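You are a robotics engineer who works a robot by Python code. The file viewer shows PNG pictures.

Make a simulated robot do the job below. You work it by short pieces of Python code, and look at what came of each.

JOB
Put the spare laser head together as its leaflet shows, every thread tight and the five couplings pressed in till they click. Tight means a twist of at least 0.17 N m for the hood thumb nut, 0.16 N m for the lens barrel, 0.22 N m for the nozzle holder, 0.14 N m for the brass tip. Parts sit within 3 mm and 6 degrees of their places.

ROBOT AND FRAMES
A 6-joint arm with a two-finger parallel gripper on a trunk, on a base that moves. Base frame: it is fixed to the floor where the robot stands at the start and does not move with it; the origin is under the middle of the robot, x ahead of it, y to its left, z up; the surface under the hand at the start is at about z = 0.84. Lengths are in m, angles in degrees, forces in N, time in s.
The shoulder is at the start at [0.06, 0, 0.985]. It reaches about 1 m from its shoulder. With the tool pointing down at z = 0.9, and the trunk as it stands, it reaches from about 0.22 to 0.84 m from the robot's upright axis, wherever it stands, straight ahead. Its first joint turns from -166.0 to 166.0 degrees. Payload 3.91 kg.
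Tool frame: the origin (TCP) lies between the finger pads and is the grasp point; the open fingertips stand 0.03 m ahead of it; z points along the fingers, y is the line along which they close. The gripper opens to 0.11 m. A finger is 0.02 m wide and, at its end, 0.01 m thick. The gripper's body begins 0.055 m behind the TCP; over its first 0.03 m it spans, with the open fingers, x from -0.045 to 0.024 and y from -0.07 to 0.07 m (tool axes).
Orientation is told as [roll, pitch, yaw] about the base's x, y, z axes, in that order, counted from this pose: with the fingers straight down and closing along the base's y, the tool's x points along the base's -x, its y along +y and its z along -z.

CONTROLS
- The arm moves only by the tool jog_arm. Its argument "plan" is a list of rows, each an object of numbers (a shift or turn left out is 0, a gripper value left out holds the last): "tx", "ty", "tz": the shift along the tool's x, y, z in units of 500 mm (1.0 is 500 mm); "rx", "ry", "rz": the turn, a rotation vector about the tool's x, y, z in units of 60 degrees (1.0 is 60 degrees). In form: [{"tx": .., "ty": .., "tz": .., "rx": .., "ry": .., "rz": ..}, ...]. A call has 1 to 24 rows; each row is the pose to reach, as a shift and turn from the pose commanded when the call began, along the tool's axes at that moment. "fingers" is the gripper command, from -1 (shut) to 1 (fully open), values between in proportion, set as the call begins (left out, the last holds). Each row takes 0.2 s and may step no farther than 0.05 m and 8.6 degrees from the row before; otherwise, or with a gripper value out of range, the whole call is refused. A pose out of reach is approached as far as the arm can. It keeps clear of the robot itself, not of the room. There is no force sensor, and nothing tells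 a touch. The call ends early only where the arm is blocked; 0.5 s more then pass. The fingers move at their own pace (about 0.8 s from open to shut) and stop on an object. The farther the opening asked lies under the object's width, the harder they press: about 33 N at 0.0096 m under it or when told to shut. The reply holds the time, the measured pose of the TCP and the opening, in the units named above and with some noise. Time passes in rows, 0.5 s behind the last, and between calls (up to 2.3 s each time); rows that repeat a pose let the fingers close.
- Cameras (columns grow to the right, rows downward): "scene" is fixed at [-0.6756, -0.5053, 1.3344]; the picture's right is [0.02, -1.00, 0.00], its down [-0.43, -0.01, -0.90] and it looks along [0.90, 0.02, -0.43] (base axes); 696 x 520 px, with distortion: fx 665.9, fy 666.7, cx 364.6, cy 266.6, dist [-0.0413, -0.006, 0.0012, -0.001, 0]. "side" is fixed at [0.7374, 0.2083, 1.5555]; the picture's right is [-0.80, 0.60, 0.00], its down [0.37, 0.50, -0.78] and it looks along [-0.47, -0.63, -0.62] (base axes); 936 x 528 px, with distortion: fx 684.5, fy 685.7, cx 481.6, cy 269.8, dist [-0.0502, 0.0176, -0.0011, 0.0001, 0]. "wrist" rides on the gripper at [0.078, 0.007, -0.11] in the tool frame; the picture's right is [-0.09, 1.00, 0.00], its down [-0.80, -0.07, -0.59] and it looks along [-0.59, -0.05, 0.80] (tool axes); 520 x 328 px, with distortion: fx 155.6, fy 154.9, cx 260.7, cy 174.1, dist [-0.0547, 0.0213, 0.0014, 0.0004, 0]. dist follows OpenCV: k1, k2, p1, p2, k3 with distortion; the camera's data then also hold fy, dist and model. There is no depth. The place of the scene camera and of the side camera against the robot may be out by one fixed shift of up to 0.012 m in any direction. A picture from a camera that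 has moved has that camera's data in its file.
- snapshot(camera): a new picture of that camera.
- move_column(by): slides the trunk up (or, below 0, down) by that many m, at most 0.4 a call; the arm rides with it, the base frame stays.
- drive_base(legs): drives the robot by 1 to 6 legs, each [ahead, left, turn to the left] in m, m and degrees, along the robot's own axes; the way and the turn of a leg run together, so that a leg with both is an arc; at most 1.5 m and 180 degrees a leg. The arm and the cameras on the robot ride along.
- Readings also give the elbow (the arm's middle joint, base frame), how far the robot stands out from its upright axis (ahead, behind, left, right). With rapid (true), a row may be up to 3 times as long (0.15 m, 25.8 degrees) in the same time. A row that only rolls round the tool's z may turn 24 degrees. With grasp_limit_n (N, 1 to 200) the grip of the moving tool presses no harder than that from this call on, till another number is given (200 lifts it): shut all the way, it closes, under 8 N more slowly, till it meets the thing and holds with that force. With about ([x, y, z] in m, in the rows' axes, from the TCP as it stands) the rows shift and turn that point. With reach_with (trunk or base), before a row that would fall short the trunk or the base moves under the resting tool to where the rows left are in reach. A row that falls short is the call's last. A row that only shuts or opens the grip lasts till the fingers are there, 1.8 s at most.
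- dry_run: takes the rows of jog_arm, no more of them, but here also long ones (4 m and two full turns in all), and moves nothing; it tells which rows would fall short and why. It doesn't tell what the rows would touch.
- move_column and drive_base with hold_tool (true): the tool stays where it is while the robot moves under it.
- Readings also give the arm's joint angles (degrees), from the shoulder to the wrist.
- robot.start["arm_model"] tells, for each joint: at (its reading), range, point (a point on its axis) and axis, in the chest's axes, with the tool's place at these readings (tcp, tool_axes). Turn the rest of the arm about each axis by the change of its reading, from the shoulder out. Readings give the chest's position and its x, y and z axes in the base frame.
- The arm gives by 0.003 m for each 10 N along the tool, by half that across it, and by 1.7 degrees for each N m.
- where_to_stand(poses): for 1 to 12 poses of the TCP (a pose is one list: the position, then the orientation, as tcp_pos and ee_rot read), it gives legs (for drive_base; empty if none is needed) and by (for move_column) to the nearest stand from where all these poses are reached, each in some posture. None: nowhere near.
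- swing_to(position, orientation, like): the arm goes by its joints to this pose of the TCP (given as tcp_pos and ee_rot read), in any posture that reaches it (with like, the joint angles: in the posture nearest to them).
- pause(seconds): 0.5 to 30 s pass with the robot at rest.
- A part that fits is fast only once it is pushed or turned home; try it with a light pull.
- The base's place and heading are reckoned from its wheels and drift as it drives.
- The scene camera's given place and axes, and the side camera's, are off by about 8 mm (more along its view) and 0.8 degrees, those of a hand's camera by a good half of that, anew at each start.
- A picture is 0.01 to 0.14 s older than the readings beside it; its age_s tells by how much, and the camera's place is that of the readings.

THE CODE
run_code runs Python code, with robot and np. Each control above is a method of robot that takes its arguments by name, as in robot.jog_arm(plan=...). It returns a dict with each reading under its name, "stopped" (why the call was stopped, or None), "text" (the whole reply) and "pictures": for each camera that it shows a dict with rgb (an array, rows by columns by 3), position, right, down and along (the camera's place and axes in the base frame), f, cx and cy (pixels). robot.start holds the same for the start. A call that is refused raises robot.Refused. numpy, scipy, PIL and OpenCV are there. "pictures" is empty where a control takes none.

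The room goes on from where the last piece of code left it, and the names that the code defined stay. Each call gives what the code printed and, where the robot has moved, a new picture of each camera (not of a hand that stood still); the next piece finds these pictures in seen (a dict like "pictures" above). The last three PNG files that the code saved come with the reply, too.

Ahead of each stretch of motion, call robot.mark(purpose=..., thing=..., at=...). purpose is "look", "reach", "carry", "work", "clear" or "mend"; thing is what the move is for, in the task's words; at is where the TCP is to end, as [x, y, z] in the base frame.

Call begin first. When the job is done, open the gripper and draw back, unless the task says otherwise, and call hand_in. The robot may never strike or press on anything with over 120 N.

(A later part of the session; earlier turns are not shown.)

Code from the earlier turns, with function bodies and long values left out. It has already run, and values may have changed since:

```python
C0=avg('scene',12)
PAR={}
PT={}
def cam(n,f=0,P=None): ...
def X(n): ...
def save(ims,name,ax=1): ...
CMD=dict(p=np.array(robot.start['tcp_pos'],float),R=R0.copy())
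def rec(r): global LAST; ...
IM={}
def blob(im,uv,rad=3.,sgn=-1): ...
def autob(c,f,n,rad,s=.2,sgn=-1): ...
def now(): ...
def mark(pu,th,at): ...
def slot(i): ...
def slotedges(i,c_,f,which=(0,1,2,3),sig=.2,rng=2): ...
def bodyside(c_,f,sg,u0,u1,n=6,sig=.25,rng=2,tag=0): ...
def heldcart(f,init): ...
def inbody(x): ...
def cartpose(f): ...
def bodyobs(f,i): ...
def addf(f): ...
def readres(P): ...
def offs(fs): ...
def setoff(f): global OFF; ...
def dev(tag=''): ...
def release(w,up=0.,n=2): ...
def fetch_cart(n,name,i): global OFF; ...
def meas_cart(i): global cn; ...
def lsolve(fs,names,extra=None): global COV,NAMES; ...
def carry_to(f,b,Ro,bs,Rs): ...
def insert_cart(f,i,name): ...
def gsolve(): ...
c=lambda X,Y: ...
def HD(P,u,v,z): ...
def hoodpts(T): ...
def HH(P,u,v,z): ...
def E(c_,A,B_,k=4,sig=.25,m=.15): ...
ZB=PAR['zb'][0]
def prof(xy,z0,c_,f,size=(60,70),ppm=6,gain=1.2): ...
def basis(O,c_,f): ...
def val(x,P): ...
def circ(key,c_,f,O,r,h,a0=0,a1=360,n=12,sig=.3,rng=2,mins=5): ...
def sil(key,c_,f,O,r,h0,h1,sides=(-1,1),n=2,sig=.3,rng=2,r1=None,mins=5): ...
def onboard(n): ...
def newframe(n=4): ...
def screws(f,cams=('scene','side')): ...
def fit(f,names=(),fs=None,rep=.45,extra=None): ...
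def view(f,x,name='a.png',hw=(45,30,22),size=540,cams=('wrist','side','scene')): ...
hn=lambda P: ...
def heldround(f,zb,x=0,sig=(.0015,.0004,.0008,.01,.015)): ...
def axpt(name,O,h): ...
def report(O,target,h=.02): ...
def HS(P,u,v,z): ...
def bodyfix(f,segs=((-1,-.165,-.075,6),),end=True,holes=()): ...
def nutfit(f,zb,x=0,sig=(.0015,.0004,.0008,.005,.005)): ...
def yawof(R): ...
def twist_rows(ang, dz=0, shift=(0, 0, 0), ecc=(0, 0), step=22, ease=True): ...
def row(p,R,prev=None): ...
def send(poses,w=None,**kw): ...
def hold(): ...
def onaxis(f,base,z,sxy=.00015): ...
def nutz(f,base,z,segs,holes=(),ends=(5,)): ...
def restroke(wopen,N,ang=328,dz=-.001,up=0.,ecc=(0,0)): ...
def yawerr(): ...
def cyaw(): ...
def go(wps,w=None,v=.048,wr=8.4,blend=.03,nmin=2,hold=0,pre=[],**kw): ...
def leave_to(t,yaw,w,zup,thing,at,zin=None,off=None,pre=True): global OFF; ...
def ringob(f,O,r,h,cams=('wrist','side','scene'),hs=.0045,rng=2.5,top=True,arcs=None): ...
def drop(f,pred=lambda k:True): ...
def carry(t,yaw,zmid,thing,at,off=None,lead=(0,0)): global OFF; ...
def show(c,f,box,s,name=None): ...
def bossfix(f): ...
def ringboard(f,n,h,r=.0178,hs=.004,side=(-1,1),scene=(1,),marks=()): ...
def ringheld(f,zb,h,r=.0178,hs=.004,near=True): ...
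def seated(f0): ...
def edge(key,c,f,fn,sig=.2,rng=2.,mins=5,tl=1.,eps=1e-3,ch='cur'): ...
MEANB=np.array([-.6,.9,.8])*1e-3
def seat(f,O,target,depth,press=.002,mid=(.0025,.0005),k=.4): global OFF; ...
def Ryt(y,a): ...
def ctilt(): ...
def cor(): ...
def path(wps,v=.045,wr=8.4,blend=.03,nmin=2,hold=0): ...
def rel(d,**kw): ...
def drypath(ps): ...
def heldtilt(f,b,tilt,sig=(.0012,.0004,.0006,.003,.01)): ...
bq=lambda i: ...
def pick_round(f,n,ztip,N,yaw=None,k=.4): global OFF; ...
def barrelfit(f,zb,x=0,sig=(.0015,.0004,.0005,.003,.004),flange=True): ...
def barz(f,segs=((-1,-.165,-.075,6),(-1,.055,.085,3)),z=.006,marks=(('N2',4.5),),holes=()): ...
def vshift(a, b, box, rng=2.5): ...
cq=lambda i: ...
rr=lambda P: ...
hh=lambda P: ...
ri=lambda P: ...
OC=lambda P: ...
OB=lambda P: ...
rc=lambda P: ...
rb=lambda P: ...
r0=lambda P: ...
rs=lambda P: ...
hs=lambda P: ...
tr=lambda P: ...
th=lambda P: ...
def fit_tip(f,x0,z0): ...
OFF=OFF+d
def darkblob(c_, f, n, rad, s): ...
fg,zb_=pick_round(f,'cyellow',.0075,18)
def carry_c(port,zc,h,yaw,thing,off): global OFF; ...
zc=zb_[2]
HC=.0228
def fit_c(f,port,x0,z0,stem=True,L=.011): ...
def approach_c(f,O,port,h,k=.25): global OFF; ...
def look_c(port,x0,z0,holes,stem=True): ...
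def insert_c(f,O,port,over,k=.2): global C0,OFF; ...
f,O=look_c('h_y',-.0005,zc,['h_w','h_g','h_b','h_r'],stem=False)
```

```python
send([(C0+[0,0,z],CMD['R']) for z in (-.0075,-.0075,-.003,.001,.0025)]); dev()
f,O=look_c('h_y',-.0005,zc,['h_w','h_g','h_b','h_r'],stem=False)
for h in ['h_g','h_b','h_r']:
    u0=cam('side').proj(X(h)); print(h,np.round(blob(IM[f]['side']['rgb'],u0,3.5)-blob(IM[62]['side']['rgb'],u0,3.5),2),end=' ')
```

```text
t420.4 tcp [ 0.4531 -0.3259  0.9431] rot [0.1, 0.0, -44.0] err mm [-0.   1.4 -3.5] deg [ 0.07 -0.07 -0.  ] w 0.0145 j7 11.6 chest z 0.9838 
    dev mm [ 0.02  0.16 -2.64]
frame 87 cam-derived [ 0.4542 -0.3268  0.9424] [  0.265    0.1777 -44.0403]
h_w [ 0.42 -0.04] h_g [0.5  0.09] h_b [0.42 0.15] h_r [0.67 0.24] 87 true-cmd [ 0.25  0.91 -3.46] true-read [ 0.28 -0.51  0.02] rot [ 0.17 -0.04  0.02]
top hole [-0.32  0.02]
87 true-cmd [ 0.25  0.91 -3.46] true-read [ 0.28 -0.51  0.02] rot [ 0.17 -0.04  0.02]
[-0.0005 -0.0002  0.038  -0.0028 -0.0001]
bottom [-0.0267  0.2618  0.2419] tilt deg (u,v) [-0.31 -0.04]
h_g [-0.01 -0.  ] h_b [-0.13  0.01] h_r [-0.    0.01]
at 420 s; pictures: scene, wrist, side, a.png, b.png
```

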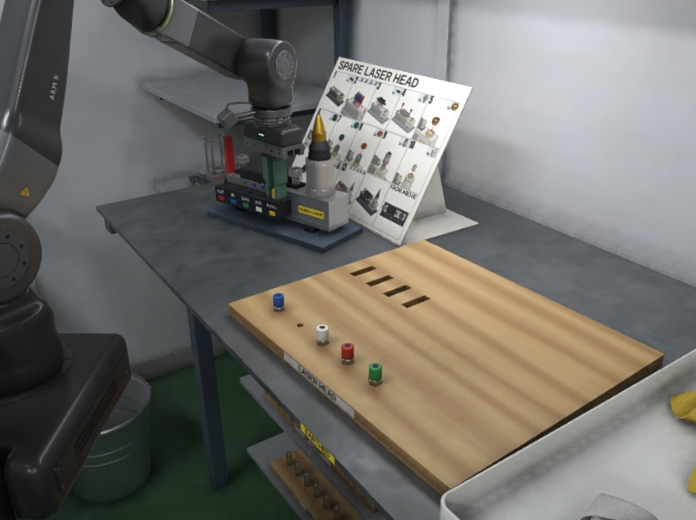

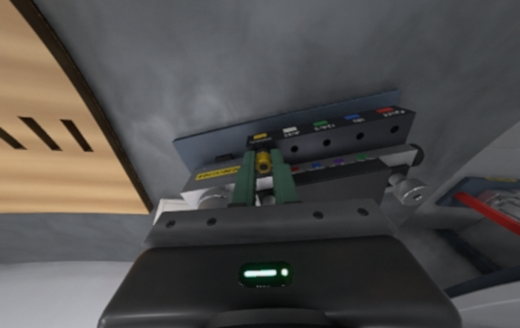

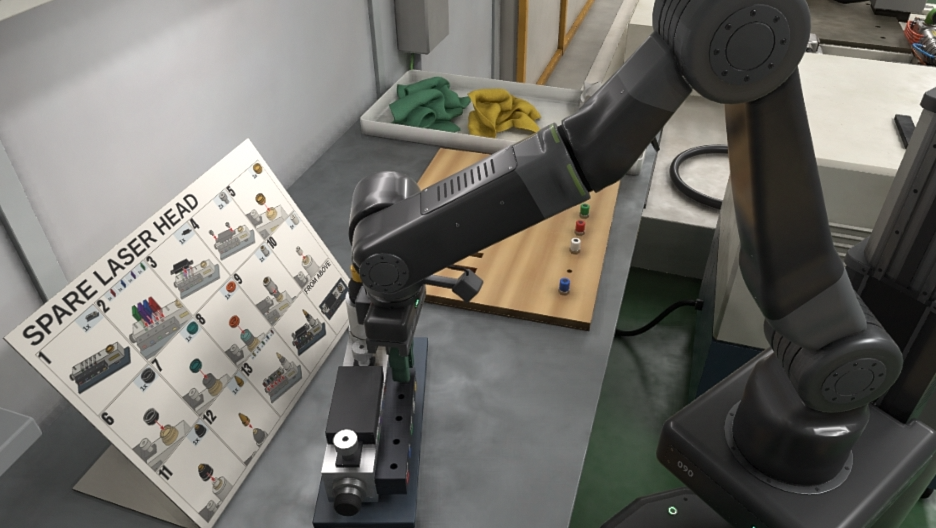

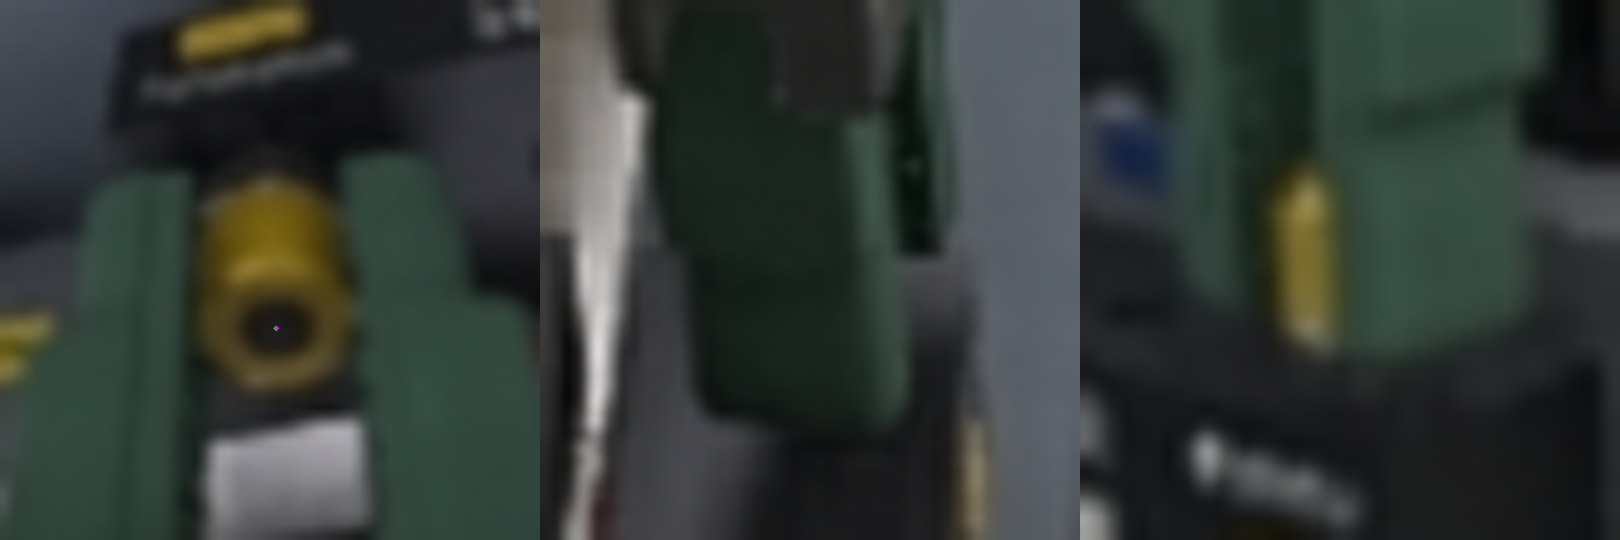

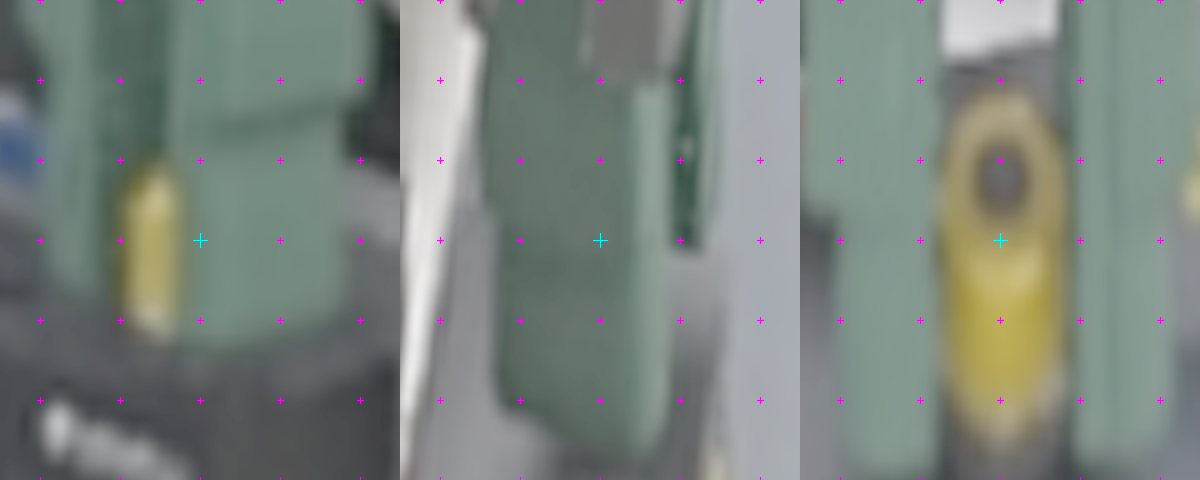

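```python
def to_coupling(n,thing,yaw=-38):
    t=np.r_[X(n)[:2],ZB+.057]
    leave_to(t,yaw,.024,1.0,thing,np.r_[X(n)[:2],ZB+.038],off=np.array([-.0012,.0008,0]),zin=t[2]+.04)
    f=newframe(); screws(f)
    for m in LEFT:
        try: print(m,darkblob('wrist',f,m,3.6,.2 if m==n else .4),end=' ')
        except Exception as e: print(m,'unseen')
    fit(f); view(f,X(n),hw=(40,24,28)); return f
LEFT=['cwhite','cgreen','cblue','cred']
f=to_coupling('cwhite','white coupling')
save([prof(X('h_y'),.92,'scene',f,(50,60),8,2.0),prof(X('h_y'),.92,'side',f,(50,60),8,2.0)],'b.png')
```

```text
t424.0 tcp [ 0.0504 -0.4388  0.9146] rot [0.0, 0.0, -38.0] err mm [-2.5 -1.1 -0. ] deg [0. 0. 0.] w 0.0235 j7 -44.5 chest z 0.9857 
    dev mm [-1.74 -0.75 -0.63]
frame 88 cam-derived [ 0.0499 -0.4368  0.9131] [  0.0241   0.0748 -38.0269]
cwhite [ 0.3  -0.72] cgreen [ 0.51 -0.86] cblue [ 0.45 -0.78] cred [ 0.35 -1.01] 88 true-cmd [-2.18 -0.54 -0.19] true-read [ 0.28  0.56 -0.18] rot [-0.01  0.05  0.02]
at 424 s; pictures: scene, wrist, side, a.png, b.png
```

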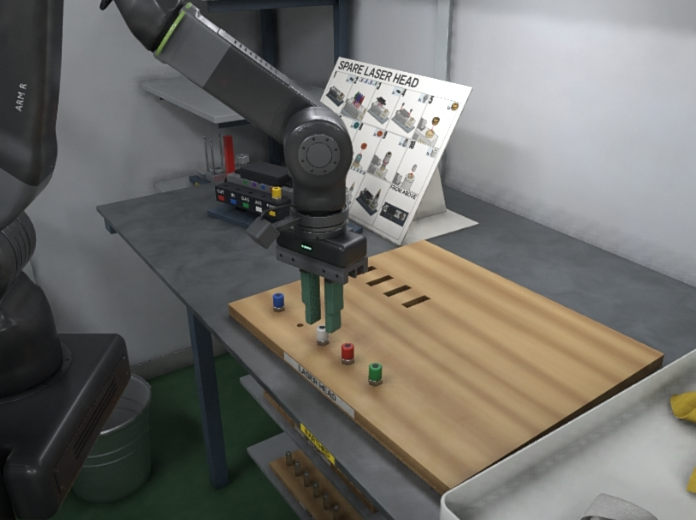

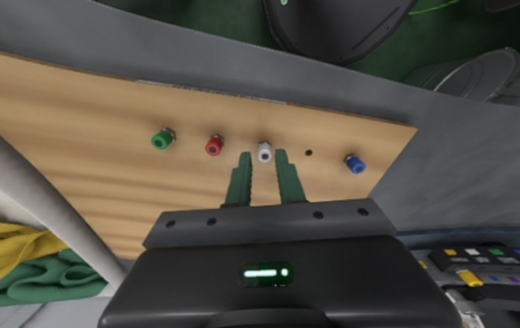

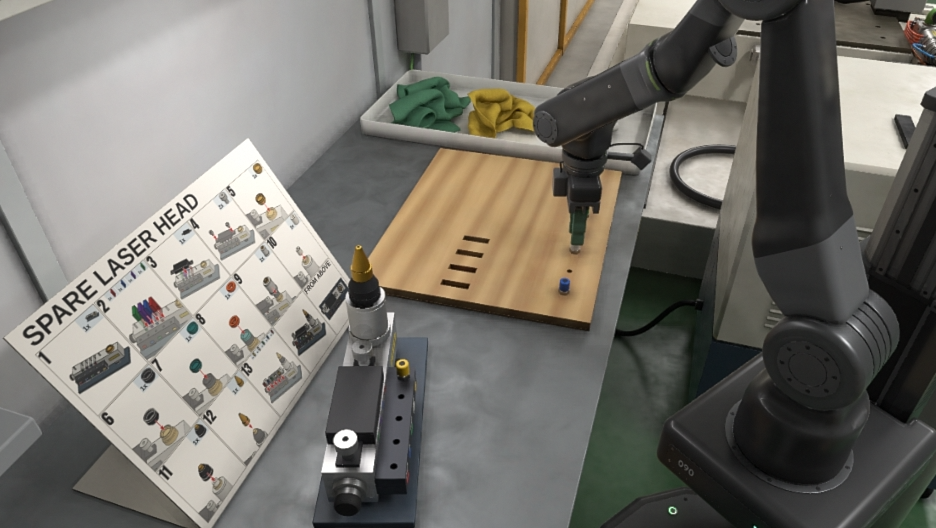

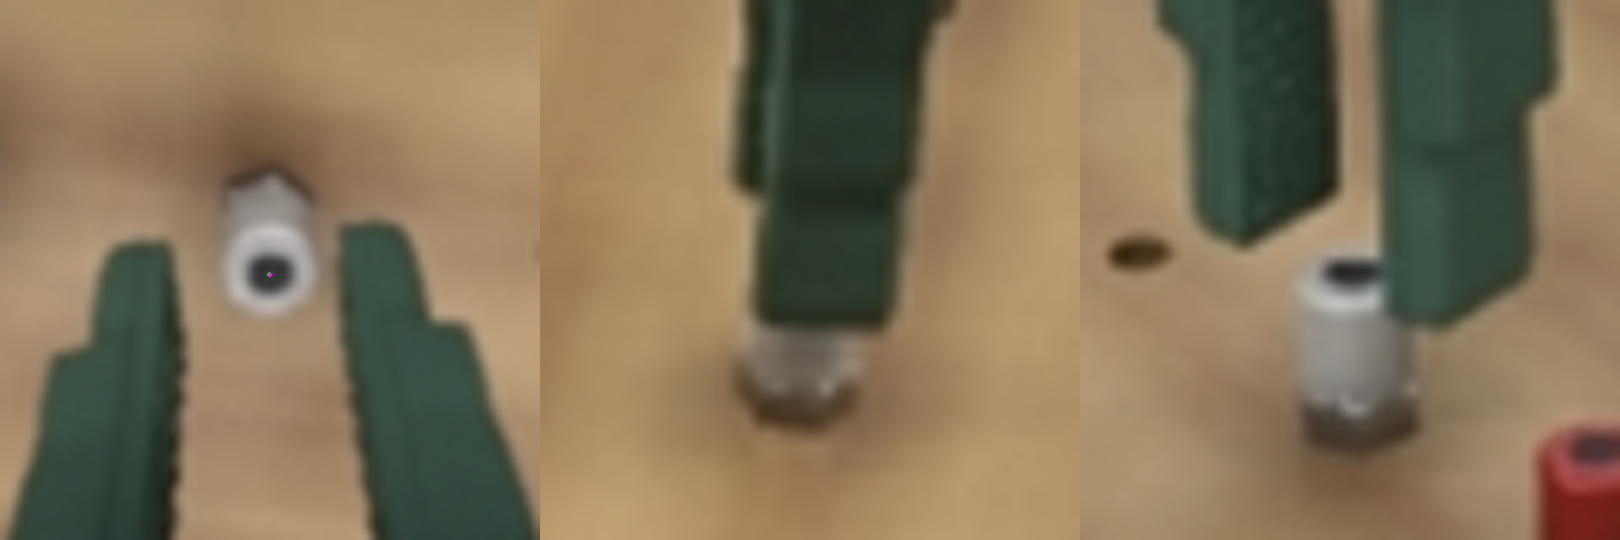

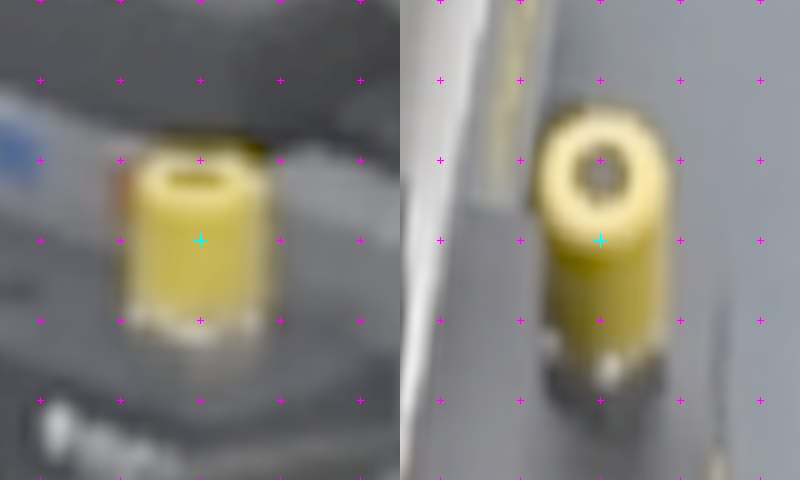

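```python
def take_c(f,n,port,thing,yaw=-38):
    global zc,zb_
    mark('reach',thing,np.r_[X(n)[:2],ZB+.038])
    fg,zb_=pick_round(f,n,.0078,18,k=.3); zc=zb_[2]
    w=LAST['gripper_width']
    if not .0135<w<.0162: print('odd width',w); return None
    LEFT.remove(n)
    carry_c(port,zc,.0155,yaw,thing,np.array([-.0002,.0009,-.0003]))
    return True
PT['t_y']=('w',lambda P,w:X('h_y')+[0,0,HC]); PT['t_w']=('w',lambda P,w:X('h_w')+[0,0,HC]); PT['t_g']=('w',lambda P,w:X('h_g')+[0,0,HC]); PT['t_b']=('w',lambda P,w:X('h_b')+[0,0,HC]); PT['t_r']=('w',lambda P,w:X('h_r')+[0,0,HC])
def look_c(port,x0,z0,holes,stem=True,tops=()):
    f=newframe(); screws(f)
    for h in holes: print(h,autob('wrist',f,h,5,.2),end=' ')
    for h in tops: print(h,darkblob('wrist',f,h,3.6,.25),end=' ')
    fit(f); O=fit_c(f,port,x0,z0,stem)
    a=view(f,X(port)+[0,0,.012],None,hw=(45,22,16),size=480)
    b=np.concatenate([prof(X(port),.92,c_,f,(60,60),8,2.2) for c_ in('wrist','side','scene')],1)
    save([a,b],'a.png',0)
    return f,O
if take_c(f,'cwhite','h_w','white coupling'):
    f,O=look_c('h_w',zb_[0],zc,['h_g','h_b','h_r'],tops=['t_y'])
```

```text
OFF [-2.1774 -0.5385 -0.1867]
t425.6 tcp [ 0.0527 -0.4352  0.8972] rot [0.0, 0.0, -38.0] err mm [-0.6  1.6  1.6] deg [0. 0. 0.] w 0.0235 j7 -44.2 chest z 0.9857 
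    dev mm [1.19 0.92 0.68]
t426.8 tcp [ 0.0524 -0.4386  0.8957] rot [0.1, 0.2, -38.0] err mm [-0.9 -1.8  0.1] deg [ 0.2  0.1 -0. ] w 0.0146 j7 -44.3 chest z 0.9857 
    dev mm [ 0.67 -0.62 -0.26]
frame 89 cam-derived [ 0.0528 -0.4368  0.8944] [  0.2459   0.1673 -38.0341]
89 true-cmd [-0.91 -0.66 -0.33] true-read [-0.04  1.18 -0.43] rot [0.2  0.05 0.01]
grasp [ 0.0008 -0.0001  0.0377]
t430.8 tcp [ 0.4728 -0.3003  0.9581] rot [0.0, 0.2, -38.0] err mm [-1.2  0.1 -0.3] deg [0.12 0.16 0.  ] w 0.0146 j7 9.3 chest z 0.9841 
    dev mm [-1.47  0.01 -0.72]
frame 90 cam-derived [ 0.4724 -0.2991  0.9563] [  0.2189   0.1165 -38.0159]
h_g [ 0.88 -0.5 ] h_b [ 0.83 -0.36] h_r [ 1.09 -0.29] t_y [ 0.23 -0.38] 90 true-cmd [-1.06 -0.04 -1.31] true-read [ 0.16 -0.16 -1.05] rot [0.13 0.06 0.02]
top hole [-0.29 -0.09]
   (('stem', 1), 'scene', 90) 2 mean 0.52 rms 0.52
90 true-cmd [-1.08  0.   -1.29] true-read [ 0.14 -0.13 -1.04] rot [0.13 0.06 0.02]
[ 0.0014 -0.      0.0373 -0.0048  0.0067]
bottom [-1.1975  1.6415 14.8817] tilt deg (u,v) [-0.36 -0.5 ]
at 431 s; pictures: scene, wrist, side, a.png
```

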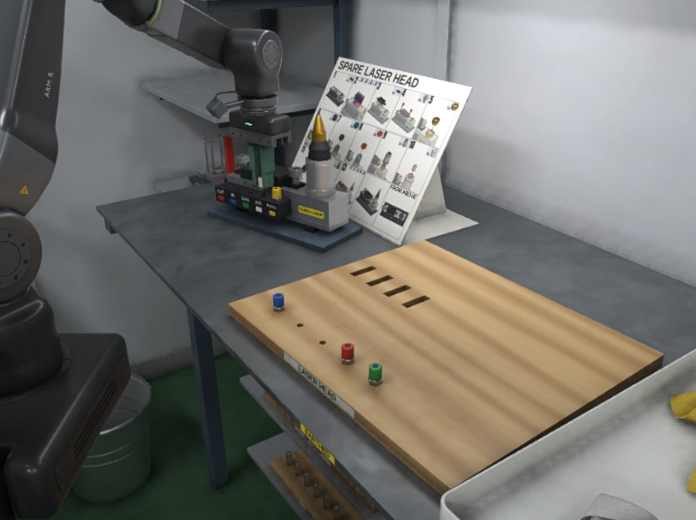

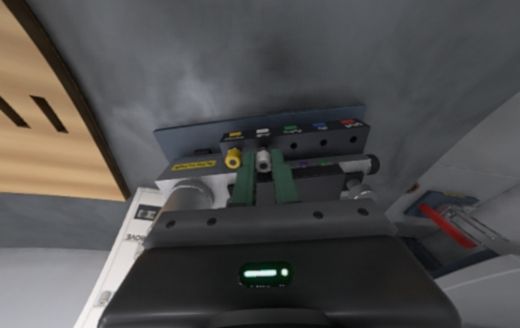

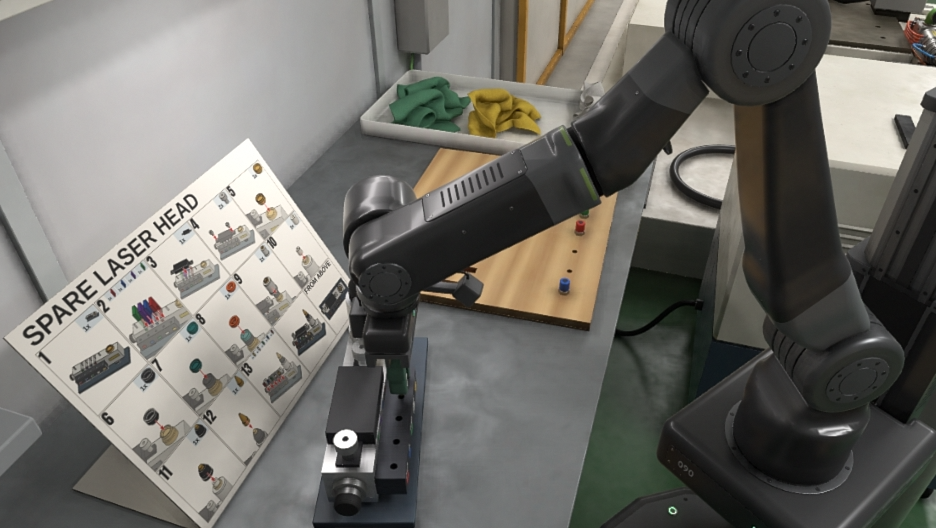

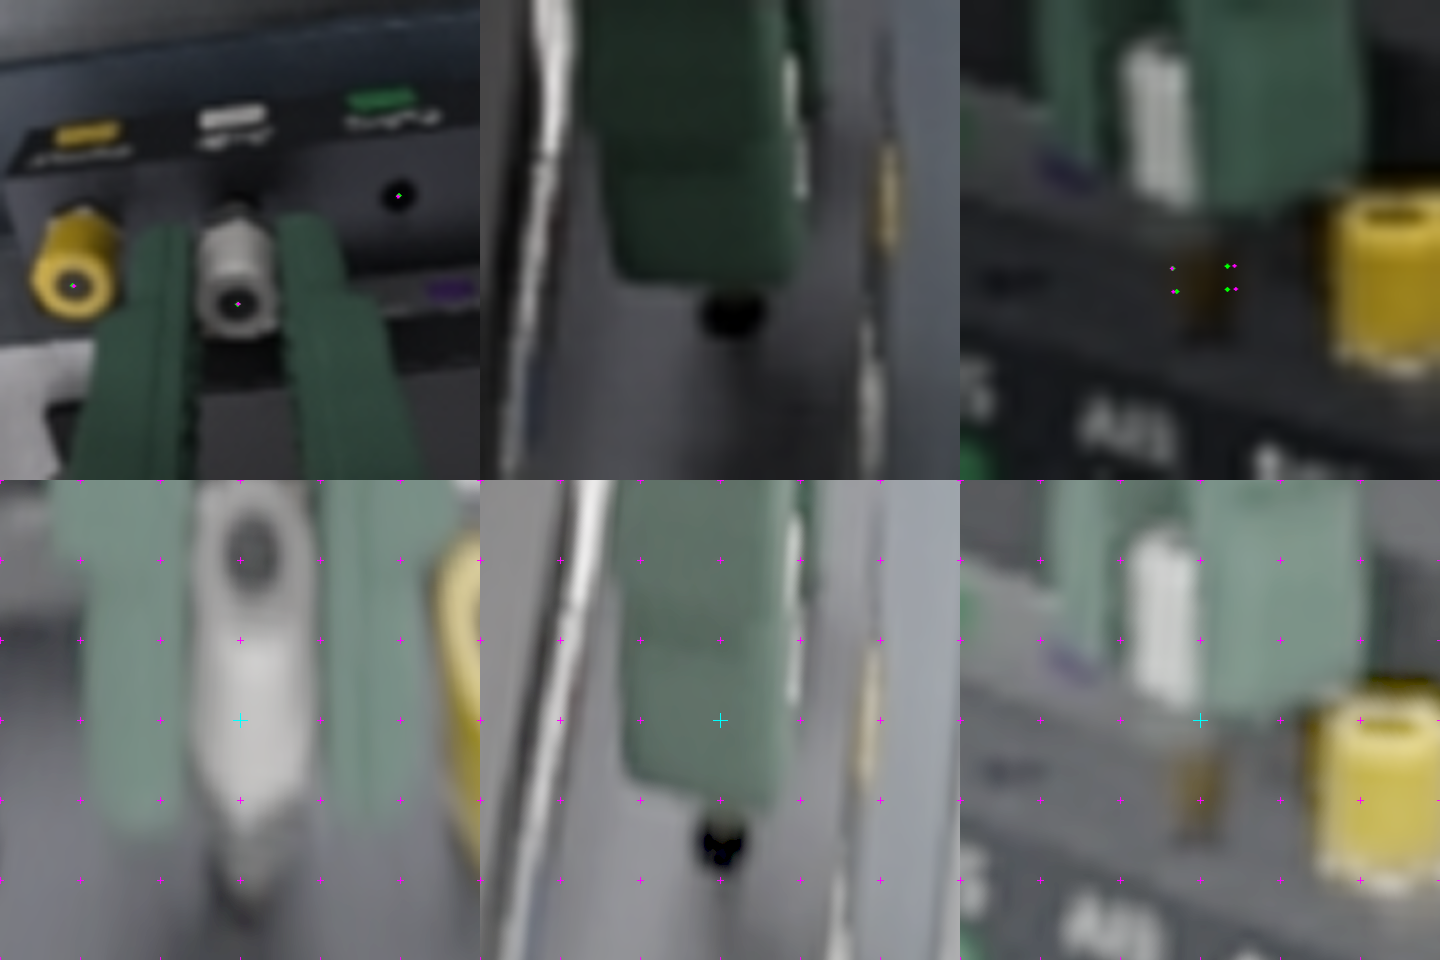

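```python
approach_c(f,O,'h_w',.0017,k=.3)
f,O=look_c('h_w',.001,zc,['h_g','h_b','h_r'],tops=['t_y'])
```

```text
OFF [-1.081   0.0013 -1.2935]
t431.3 tcp [ 0.4755 -0.3008  0.9572] rot [0.0, 0.2, -38.0] err mm [-0.4  0.   1.7] deg [0.12 0.16 0.  ] w 0.0146 j7 9.4 chest z 0.9841 
    dev mm [-0.32 -0.23  1.92]
frame 91 cam-derived [ 0.4744 -0.3011  0.9562] [  0.0685   0.1095 -37.9839]
h_g [0.07 0.3 ] h_b [-0.16  0.4 ] h_r [-0.2   0.59] t_y [0.04 0.55] 91 true-cmd [-1.53  0.41  0.59] true-read [-1.08  0.4  -1.06] rot [0.08 0.11 0.05]
top hole [-0.28  0.08]
91 true-cmd [-1.54  0.43  0.61] true-read [-1.09  0.42 -1.05] rot [0.08 0.11 0.05]
[ 0.0013 -0.0001  0.0374 -0.004   0.0047]
bottom [-0.3963  0.386  13.862 ] tilt deg (u,v) [-0.23 -0.4 ]
at 431 s; pictures: scene, wrist, side, a.png
```

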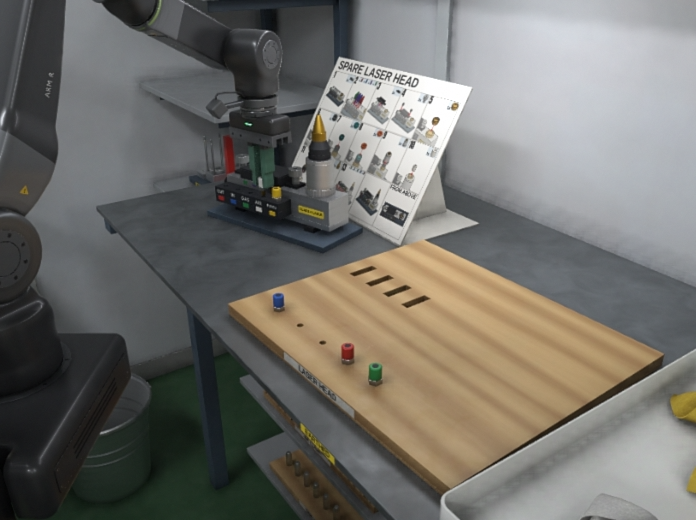

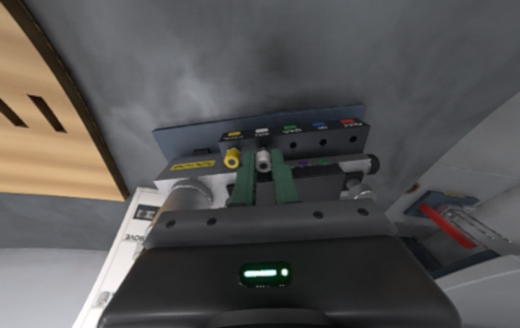

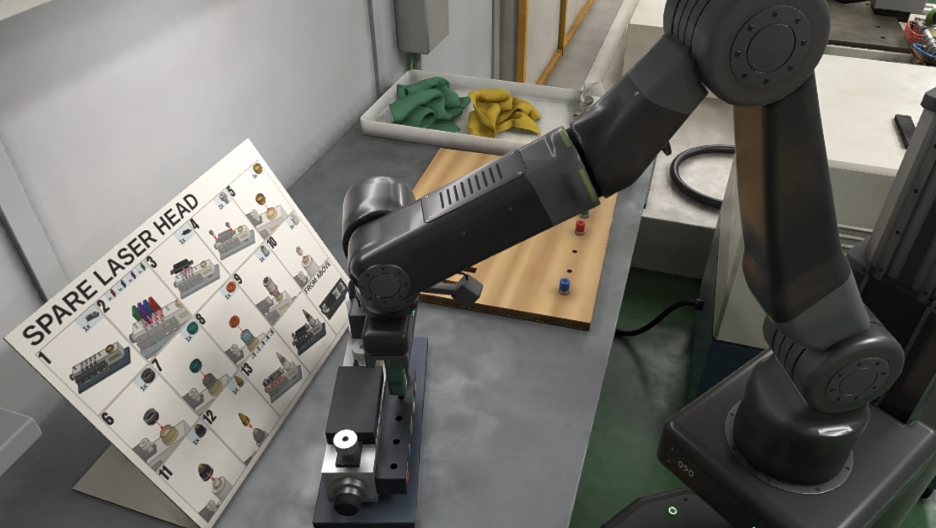

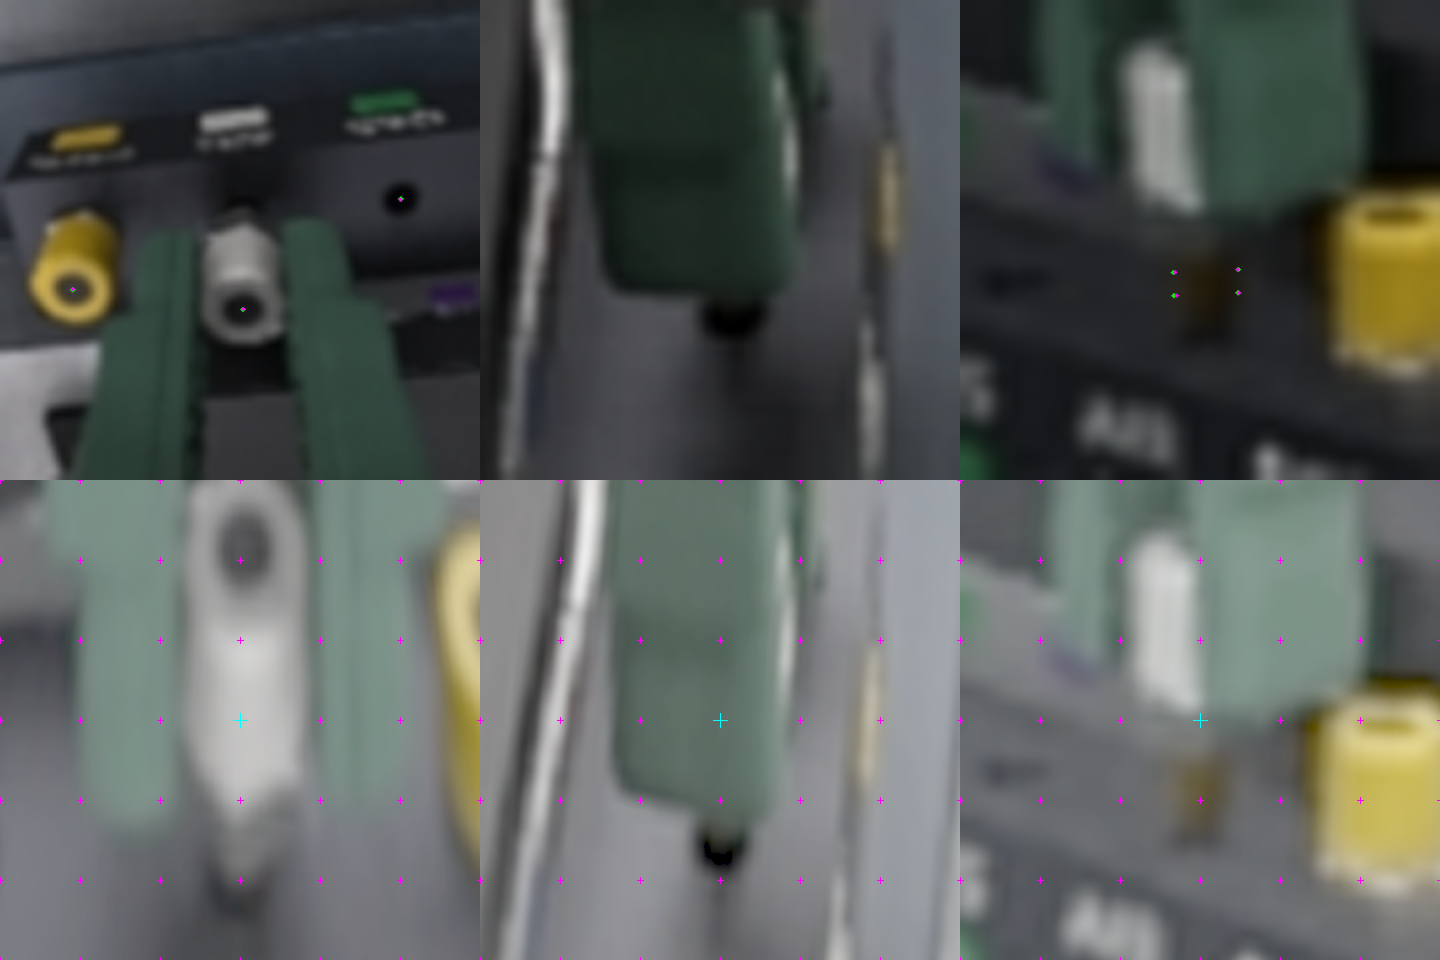

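```python
def press_c(f,O,port,thing):
    mark('work',thing,X(port)+[0,0,zc])
    global OFF,C0
    setoff(f); o,ax=O(PAR); d=.2*(MEANB-OFF)*[1,1,0]; OFF=OFF+d; tip=o-ax*.011
    C0=CMD['p']+(X(port)-tip)-d-[0,0,.011]; h0=CMD['p'][2]-C0[2]
    send([(C0+[0,0,z],CMD['R']) for z in (h0-.0008,.0105,.0075,.0045)],0,grasp_limit_n=200); e=dev()
    if e[2]>3.5: print('stem did not enter'); return False
    zo=OFF[2]+.0004   # keep the same force whatever the arm's own offset is
    send([(C0+[0,0,z+zo],CMD['R']) for z in (.001,-.002,-.0045,-.0068,-.0068,-.002,.0025)]); dev()
    return True
if press_c(f,O,'h_w','white coupling'):
    f,O=look_c('h_w',PAR['hr%d'%f][0],PAR['hr%d'%f][2],['h_g','h_b','h_r'],stem=False,tops=['t_y'])
```

```text
OFF [-1.5389  0.4312  0.6051]
t432.4 tcp [ 0.4742 -0.2997  0.948 ] rot [-0.2, 0.3, -38.0] err mm [-2.1  1.2  1.8] deg [0.03 0.36 0.  ] w 0.0144 j7 9.6 chest z 0.985 
    dev mm [-0.38  0.82  1.69]
t434.0 tcp [ 0.4747 -0.2989  0.9434] rot [-0.1, 0.4, -38.0] err mm [-1.6  2.  -1.8] deg [0.17 0.38 0.  ] w 0.0144 j7 9.6 chest z 0.9839 
    dev mm [-0.09  0.91 -3.02]
frame 92 cam-derived [ 0.4756 -0.3004  0.9419] [ -0.0199   0.4476 -38.0346]
h_g [0.42 0.2 ] h_b [0.47 0.3 ] h_r [0.77 0.52] t_y [-0.47  0.68] 92 true-cmd [-1.24  1.01 -2.81] true-read [ 0.4  -0.98 -1.02] rot [0.15 0.39 0.01]
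top hole [-0.31  0.16]
92 true-cmd [-1.24  1.01 -2.81] true-read [ 0.4  -0.98 -1.02] rot [0.15 0.39 0.01]
[ 0.0012 -0.0002  0.0373 -0.0028  0.0005]
bottom [0.2632 0.1983 0.1523] tilt deg (u,v) [-0.05 -0.43]
at 434 s; pictures: scene, wrist, side, a.png
```

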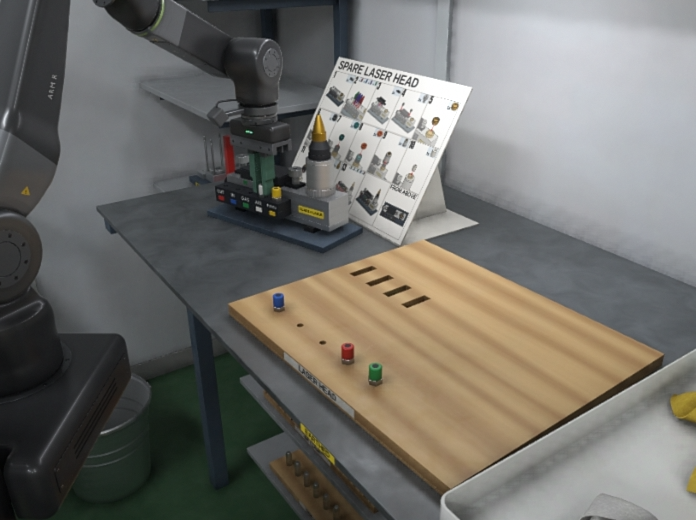

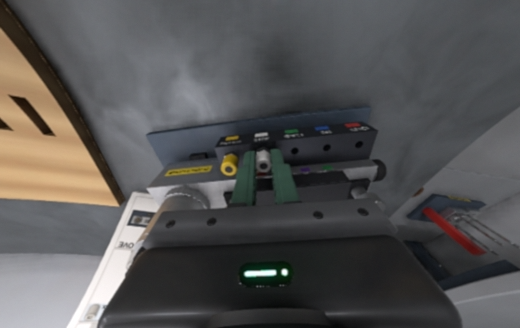

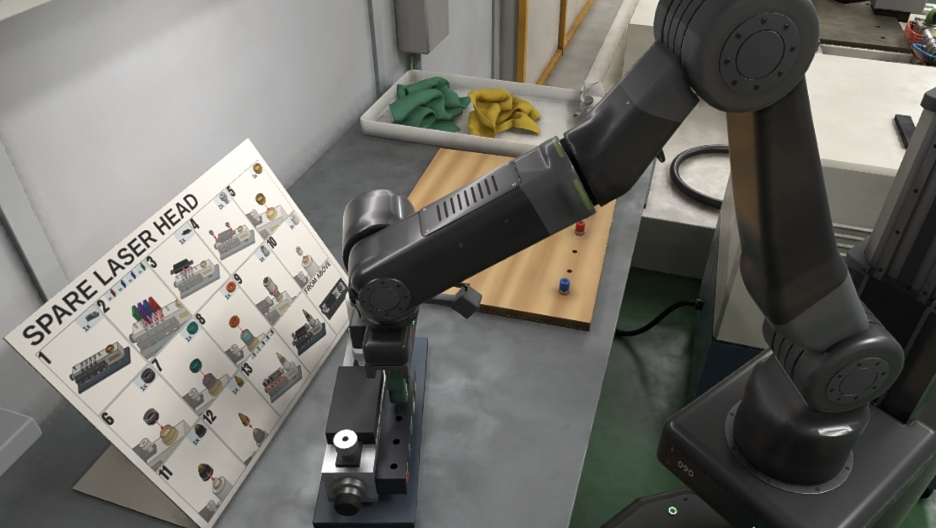

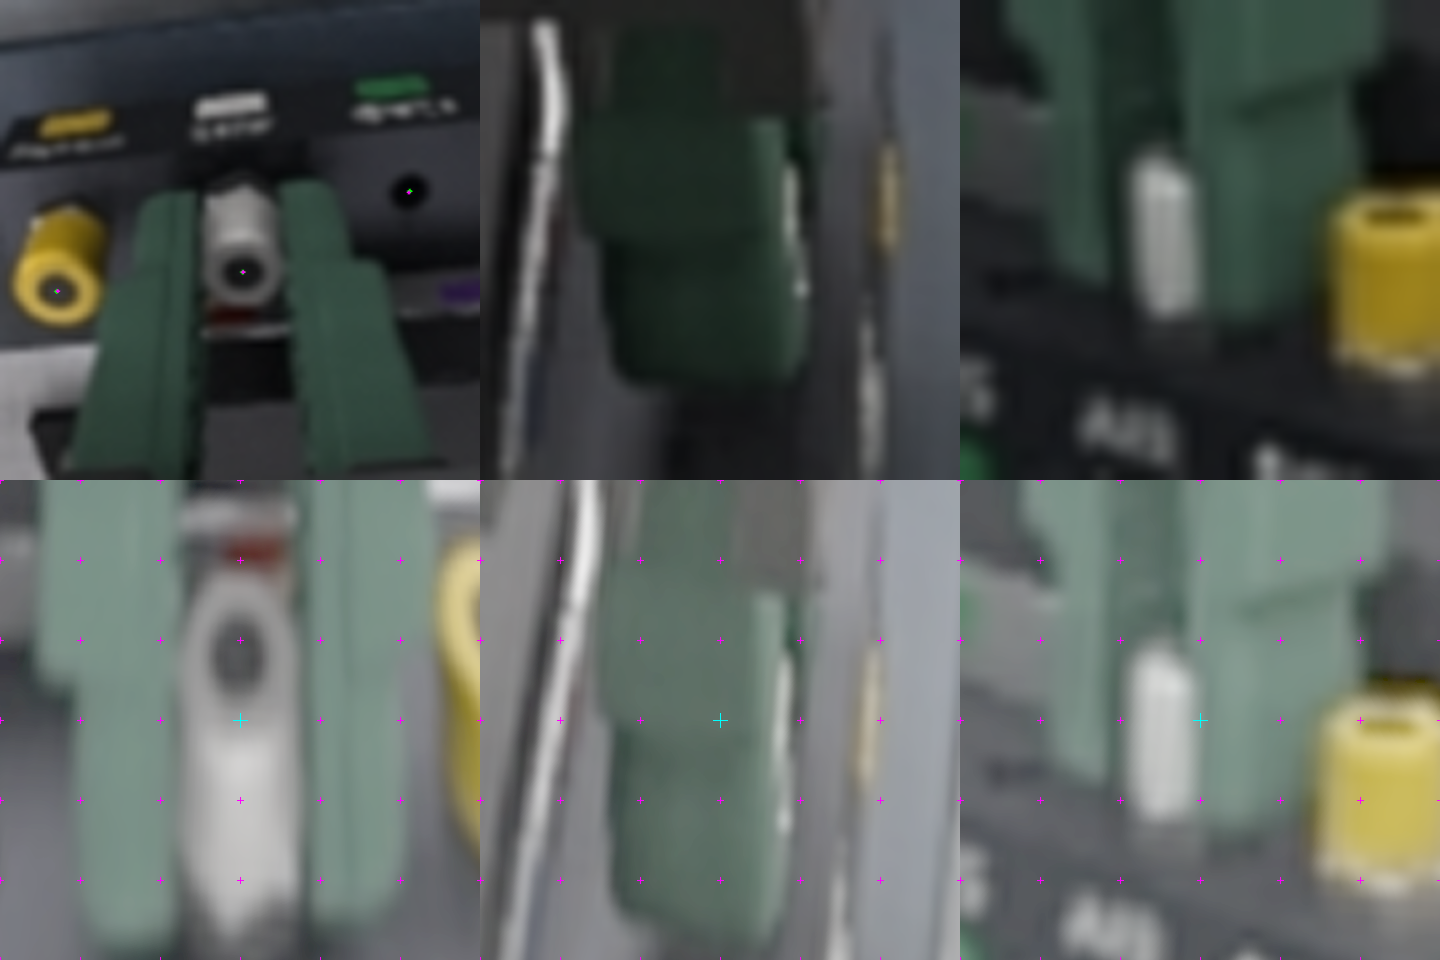

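```python
f=to_coupling('cgreen','green coupling')
save([prof(X('h_w'),.92,'scene',f,(70,60),8,2.0),prof(X('h_w'),.92,'side',f,(50,60),8,2.0)],'b.png')
```

```text
t439.1 tcp [-0.0341 -0.5082  0.9145] rot [0.2, 0.0, -38.0] err mm [-1.4 -2.1 -0.1] deg [ 0.16 -0.12  0.  ] w 0.0233 j7 -55.3 chest z 0.985 
    dev mm [-0.85 -2.17 -1.2 ]
frame 93 cam-derived [-0.0349 -0.5071  0.9121] [  0.4584   0.136  -37.9391]
cgreen [ 0.27 -1.87] cblue [ 1.48 -0.44] cred [ 0.59 -1.33] 93 true-cmd [-0.82 -2.03 -0.54] true-read [ 0.59  0.05 -0.43] rot [ 0.27 -0.11  0.09]
at 439 s; pictures: scene, wrist, side, a.png, b.png
```

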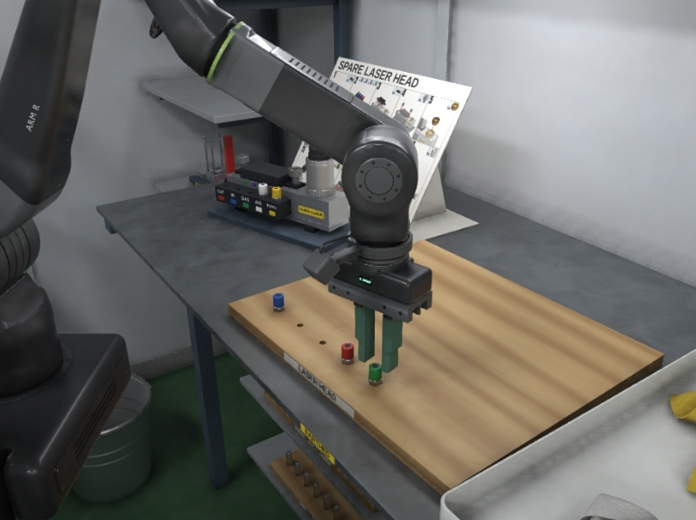

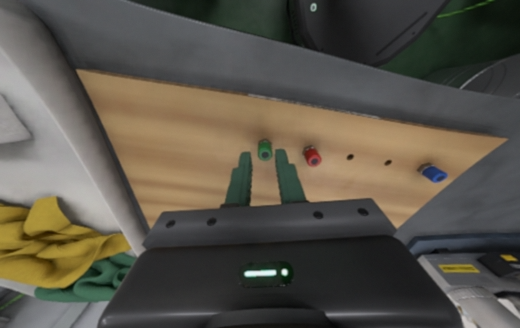

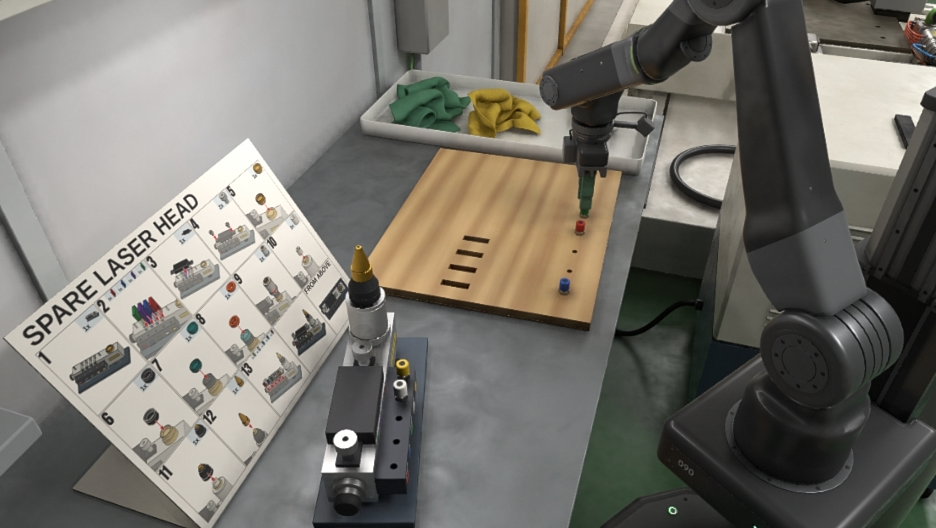

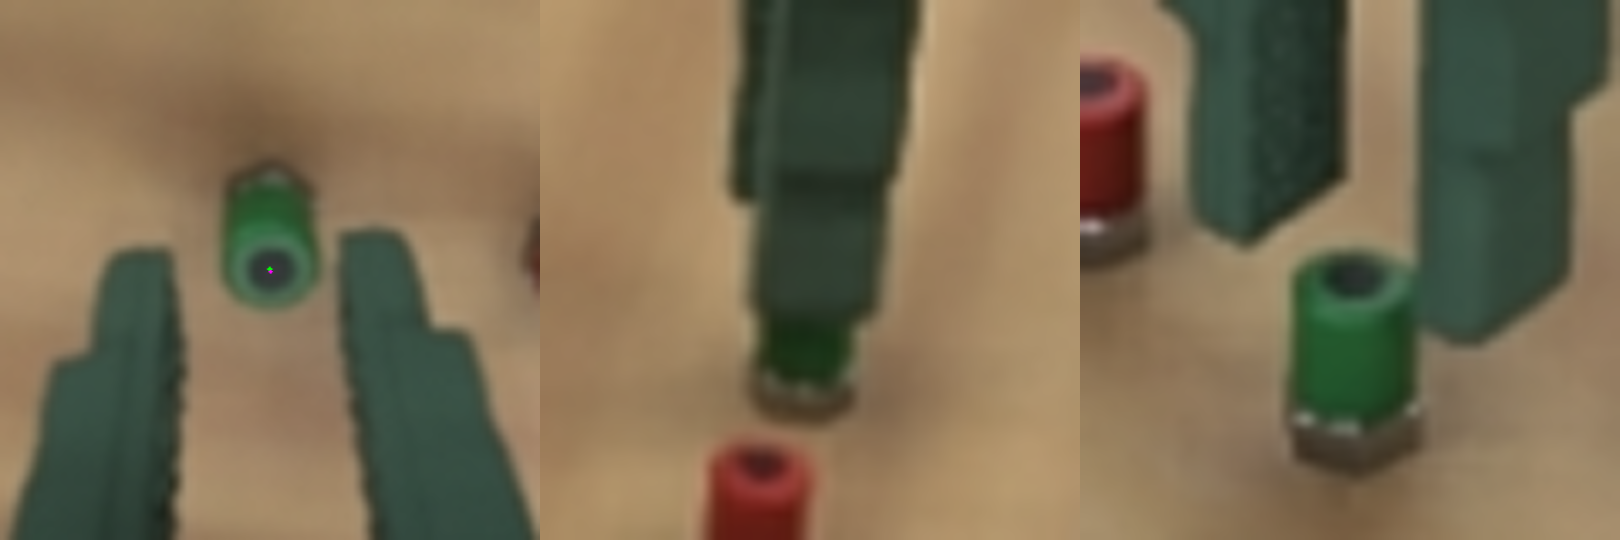

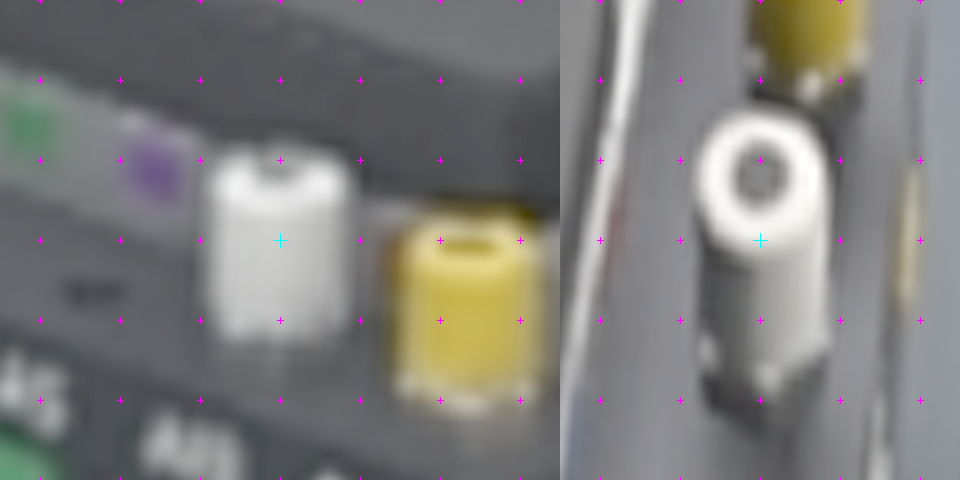

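```python
if take_c(f,'cgreen','h_g','green coupling'):
    f,O=look_c('h_g',zb_[0],zc,['h_b','h_r'],tops=['t_y','t_w'])
```

```text
OFF [-0.8201 -2.034  -0.5429]
t440.1 tcp [-0.0327 -0.5031  0.8951] rot [0.2, 0.0, -38.0] err mm [ 0.5  1.  -0.9] deg [ 0.16 -0.12  0.  ] w 0.0233 j7 -55.3 chest z 0.985 
    dev mm [ 0.03  2.52 -0.44]
t441.3 tcp [-0.0343 -0.5032  0.8957] rot [-0.1, -0.1, -38.1] err mm [-1.1  0.9 -0.3] deg [-0.14 -0.02 -0.1 ] w 0.015 j7 -55.3 chest z 0.985 
    dev mm [-0.06  2.14 -0.67]
frame 94 cam-derived [-0.0331 -0.5035  0.8935] [  0.1091  -0.2448 -38.0269]
94 true-cmd [-0.32 -0.02 -0.28] true-read [ 0.76 -0.95 -0.03] rot [-0.13 -0.13 -0.02]
grasp [-0.0003 -0.0011  0.0381]
t445.7 tcp [ 0.4919 -0.2723  0.9583] rot [-0.1, 0.0, -38.0] err mm [-2.2  0.6 -0.5] deg [-0.08  0.06 -0.  ] w 0.015 j7 13.2 chest z 0.9847 
    dev mm [-2.02  0.13 -1.2 ]
frame 95 cam-derived [ 0.4923 -0.2718  0.956 ] [  0.063    0.0245 -37.9166]
h_b [ 0.67 -0.09] h_r [0.88 0.08] t_y [0.09 0.12] t_w [0.45 0.3 ] 95 true-cmd [-1.69  0.35 -2.03] true-read [ 0.46 -0.27 -1.58] rot [-0.05  0.03  0.08]
top hole [-0.02 -0.51]
95 true-cmd [-1.7   0.35 -2.03] true-read [ 0.46 -0.27 -1.58] rot [-0.05  0.03  0.08]
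[ 0.0001  0.      0.0382  0.0001 -0.0016]
bottom [-1.3393  0.9974 13.635 ] tilt deg (u,v) [0.07 0.1 ]
at 446 s; pictures: scene, wrist, side, a.png
```

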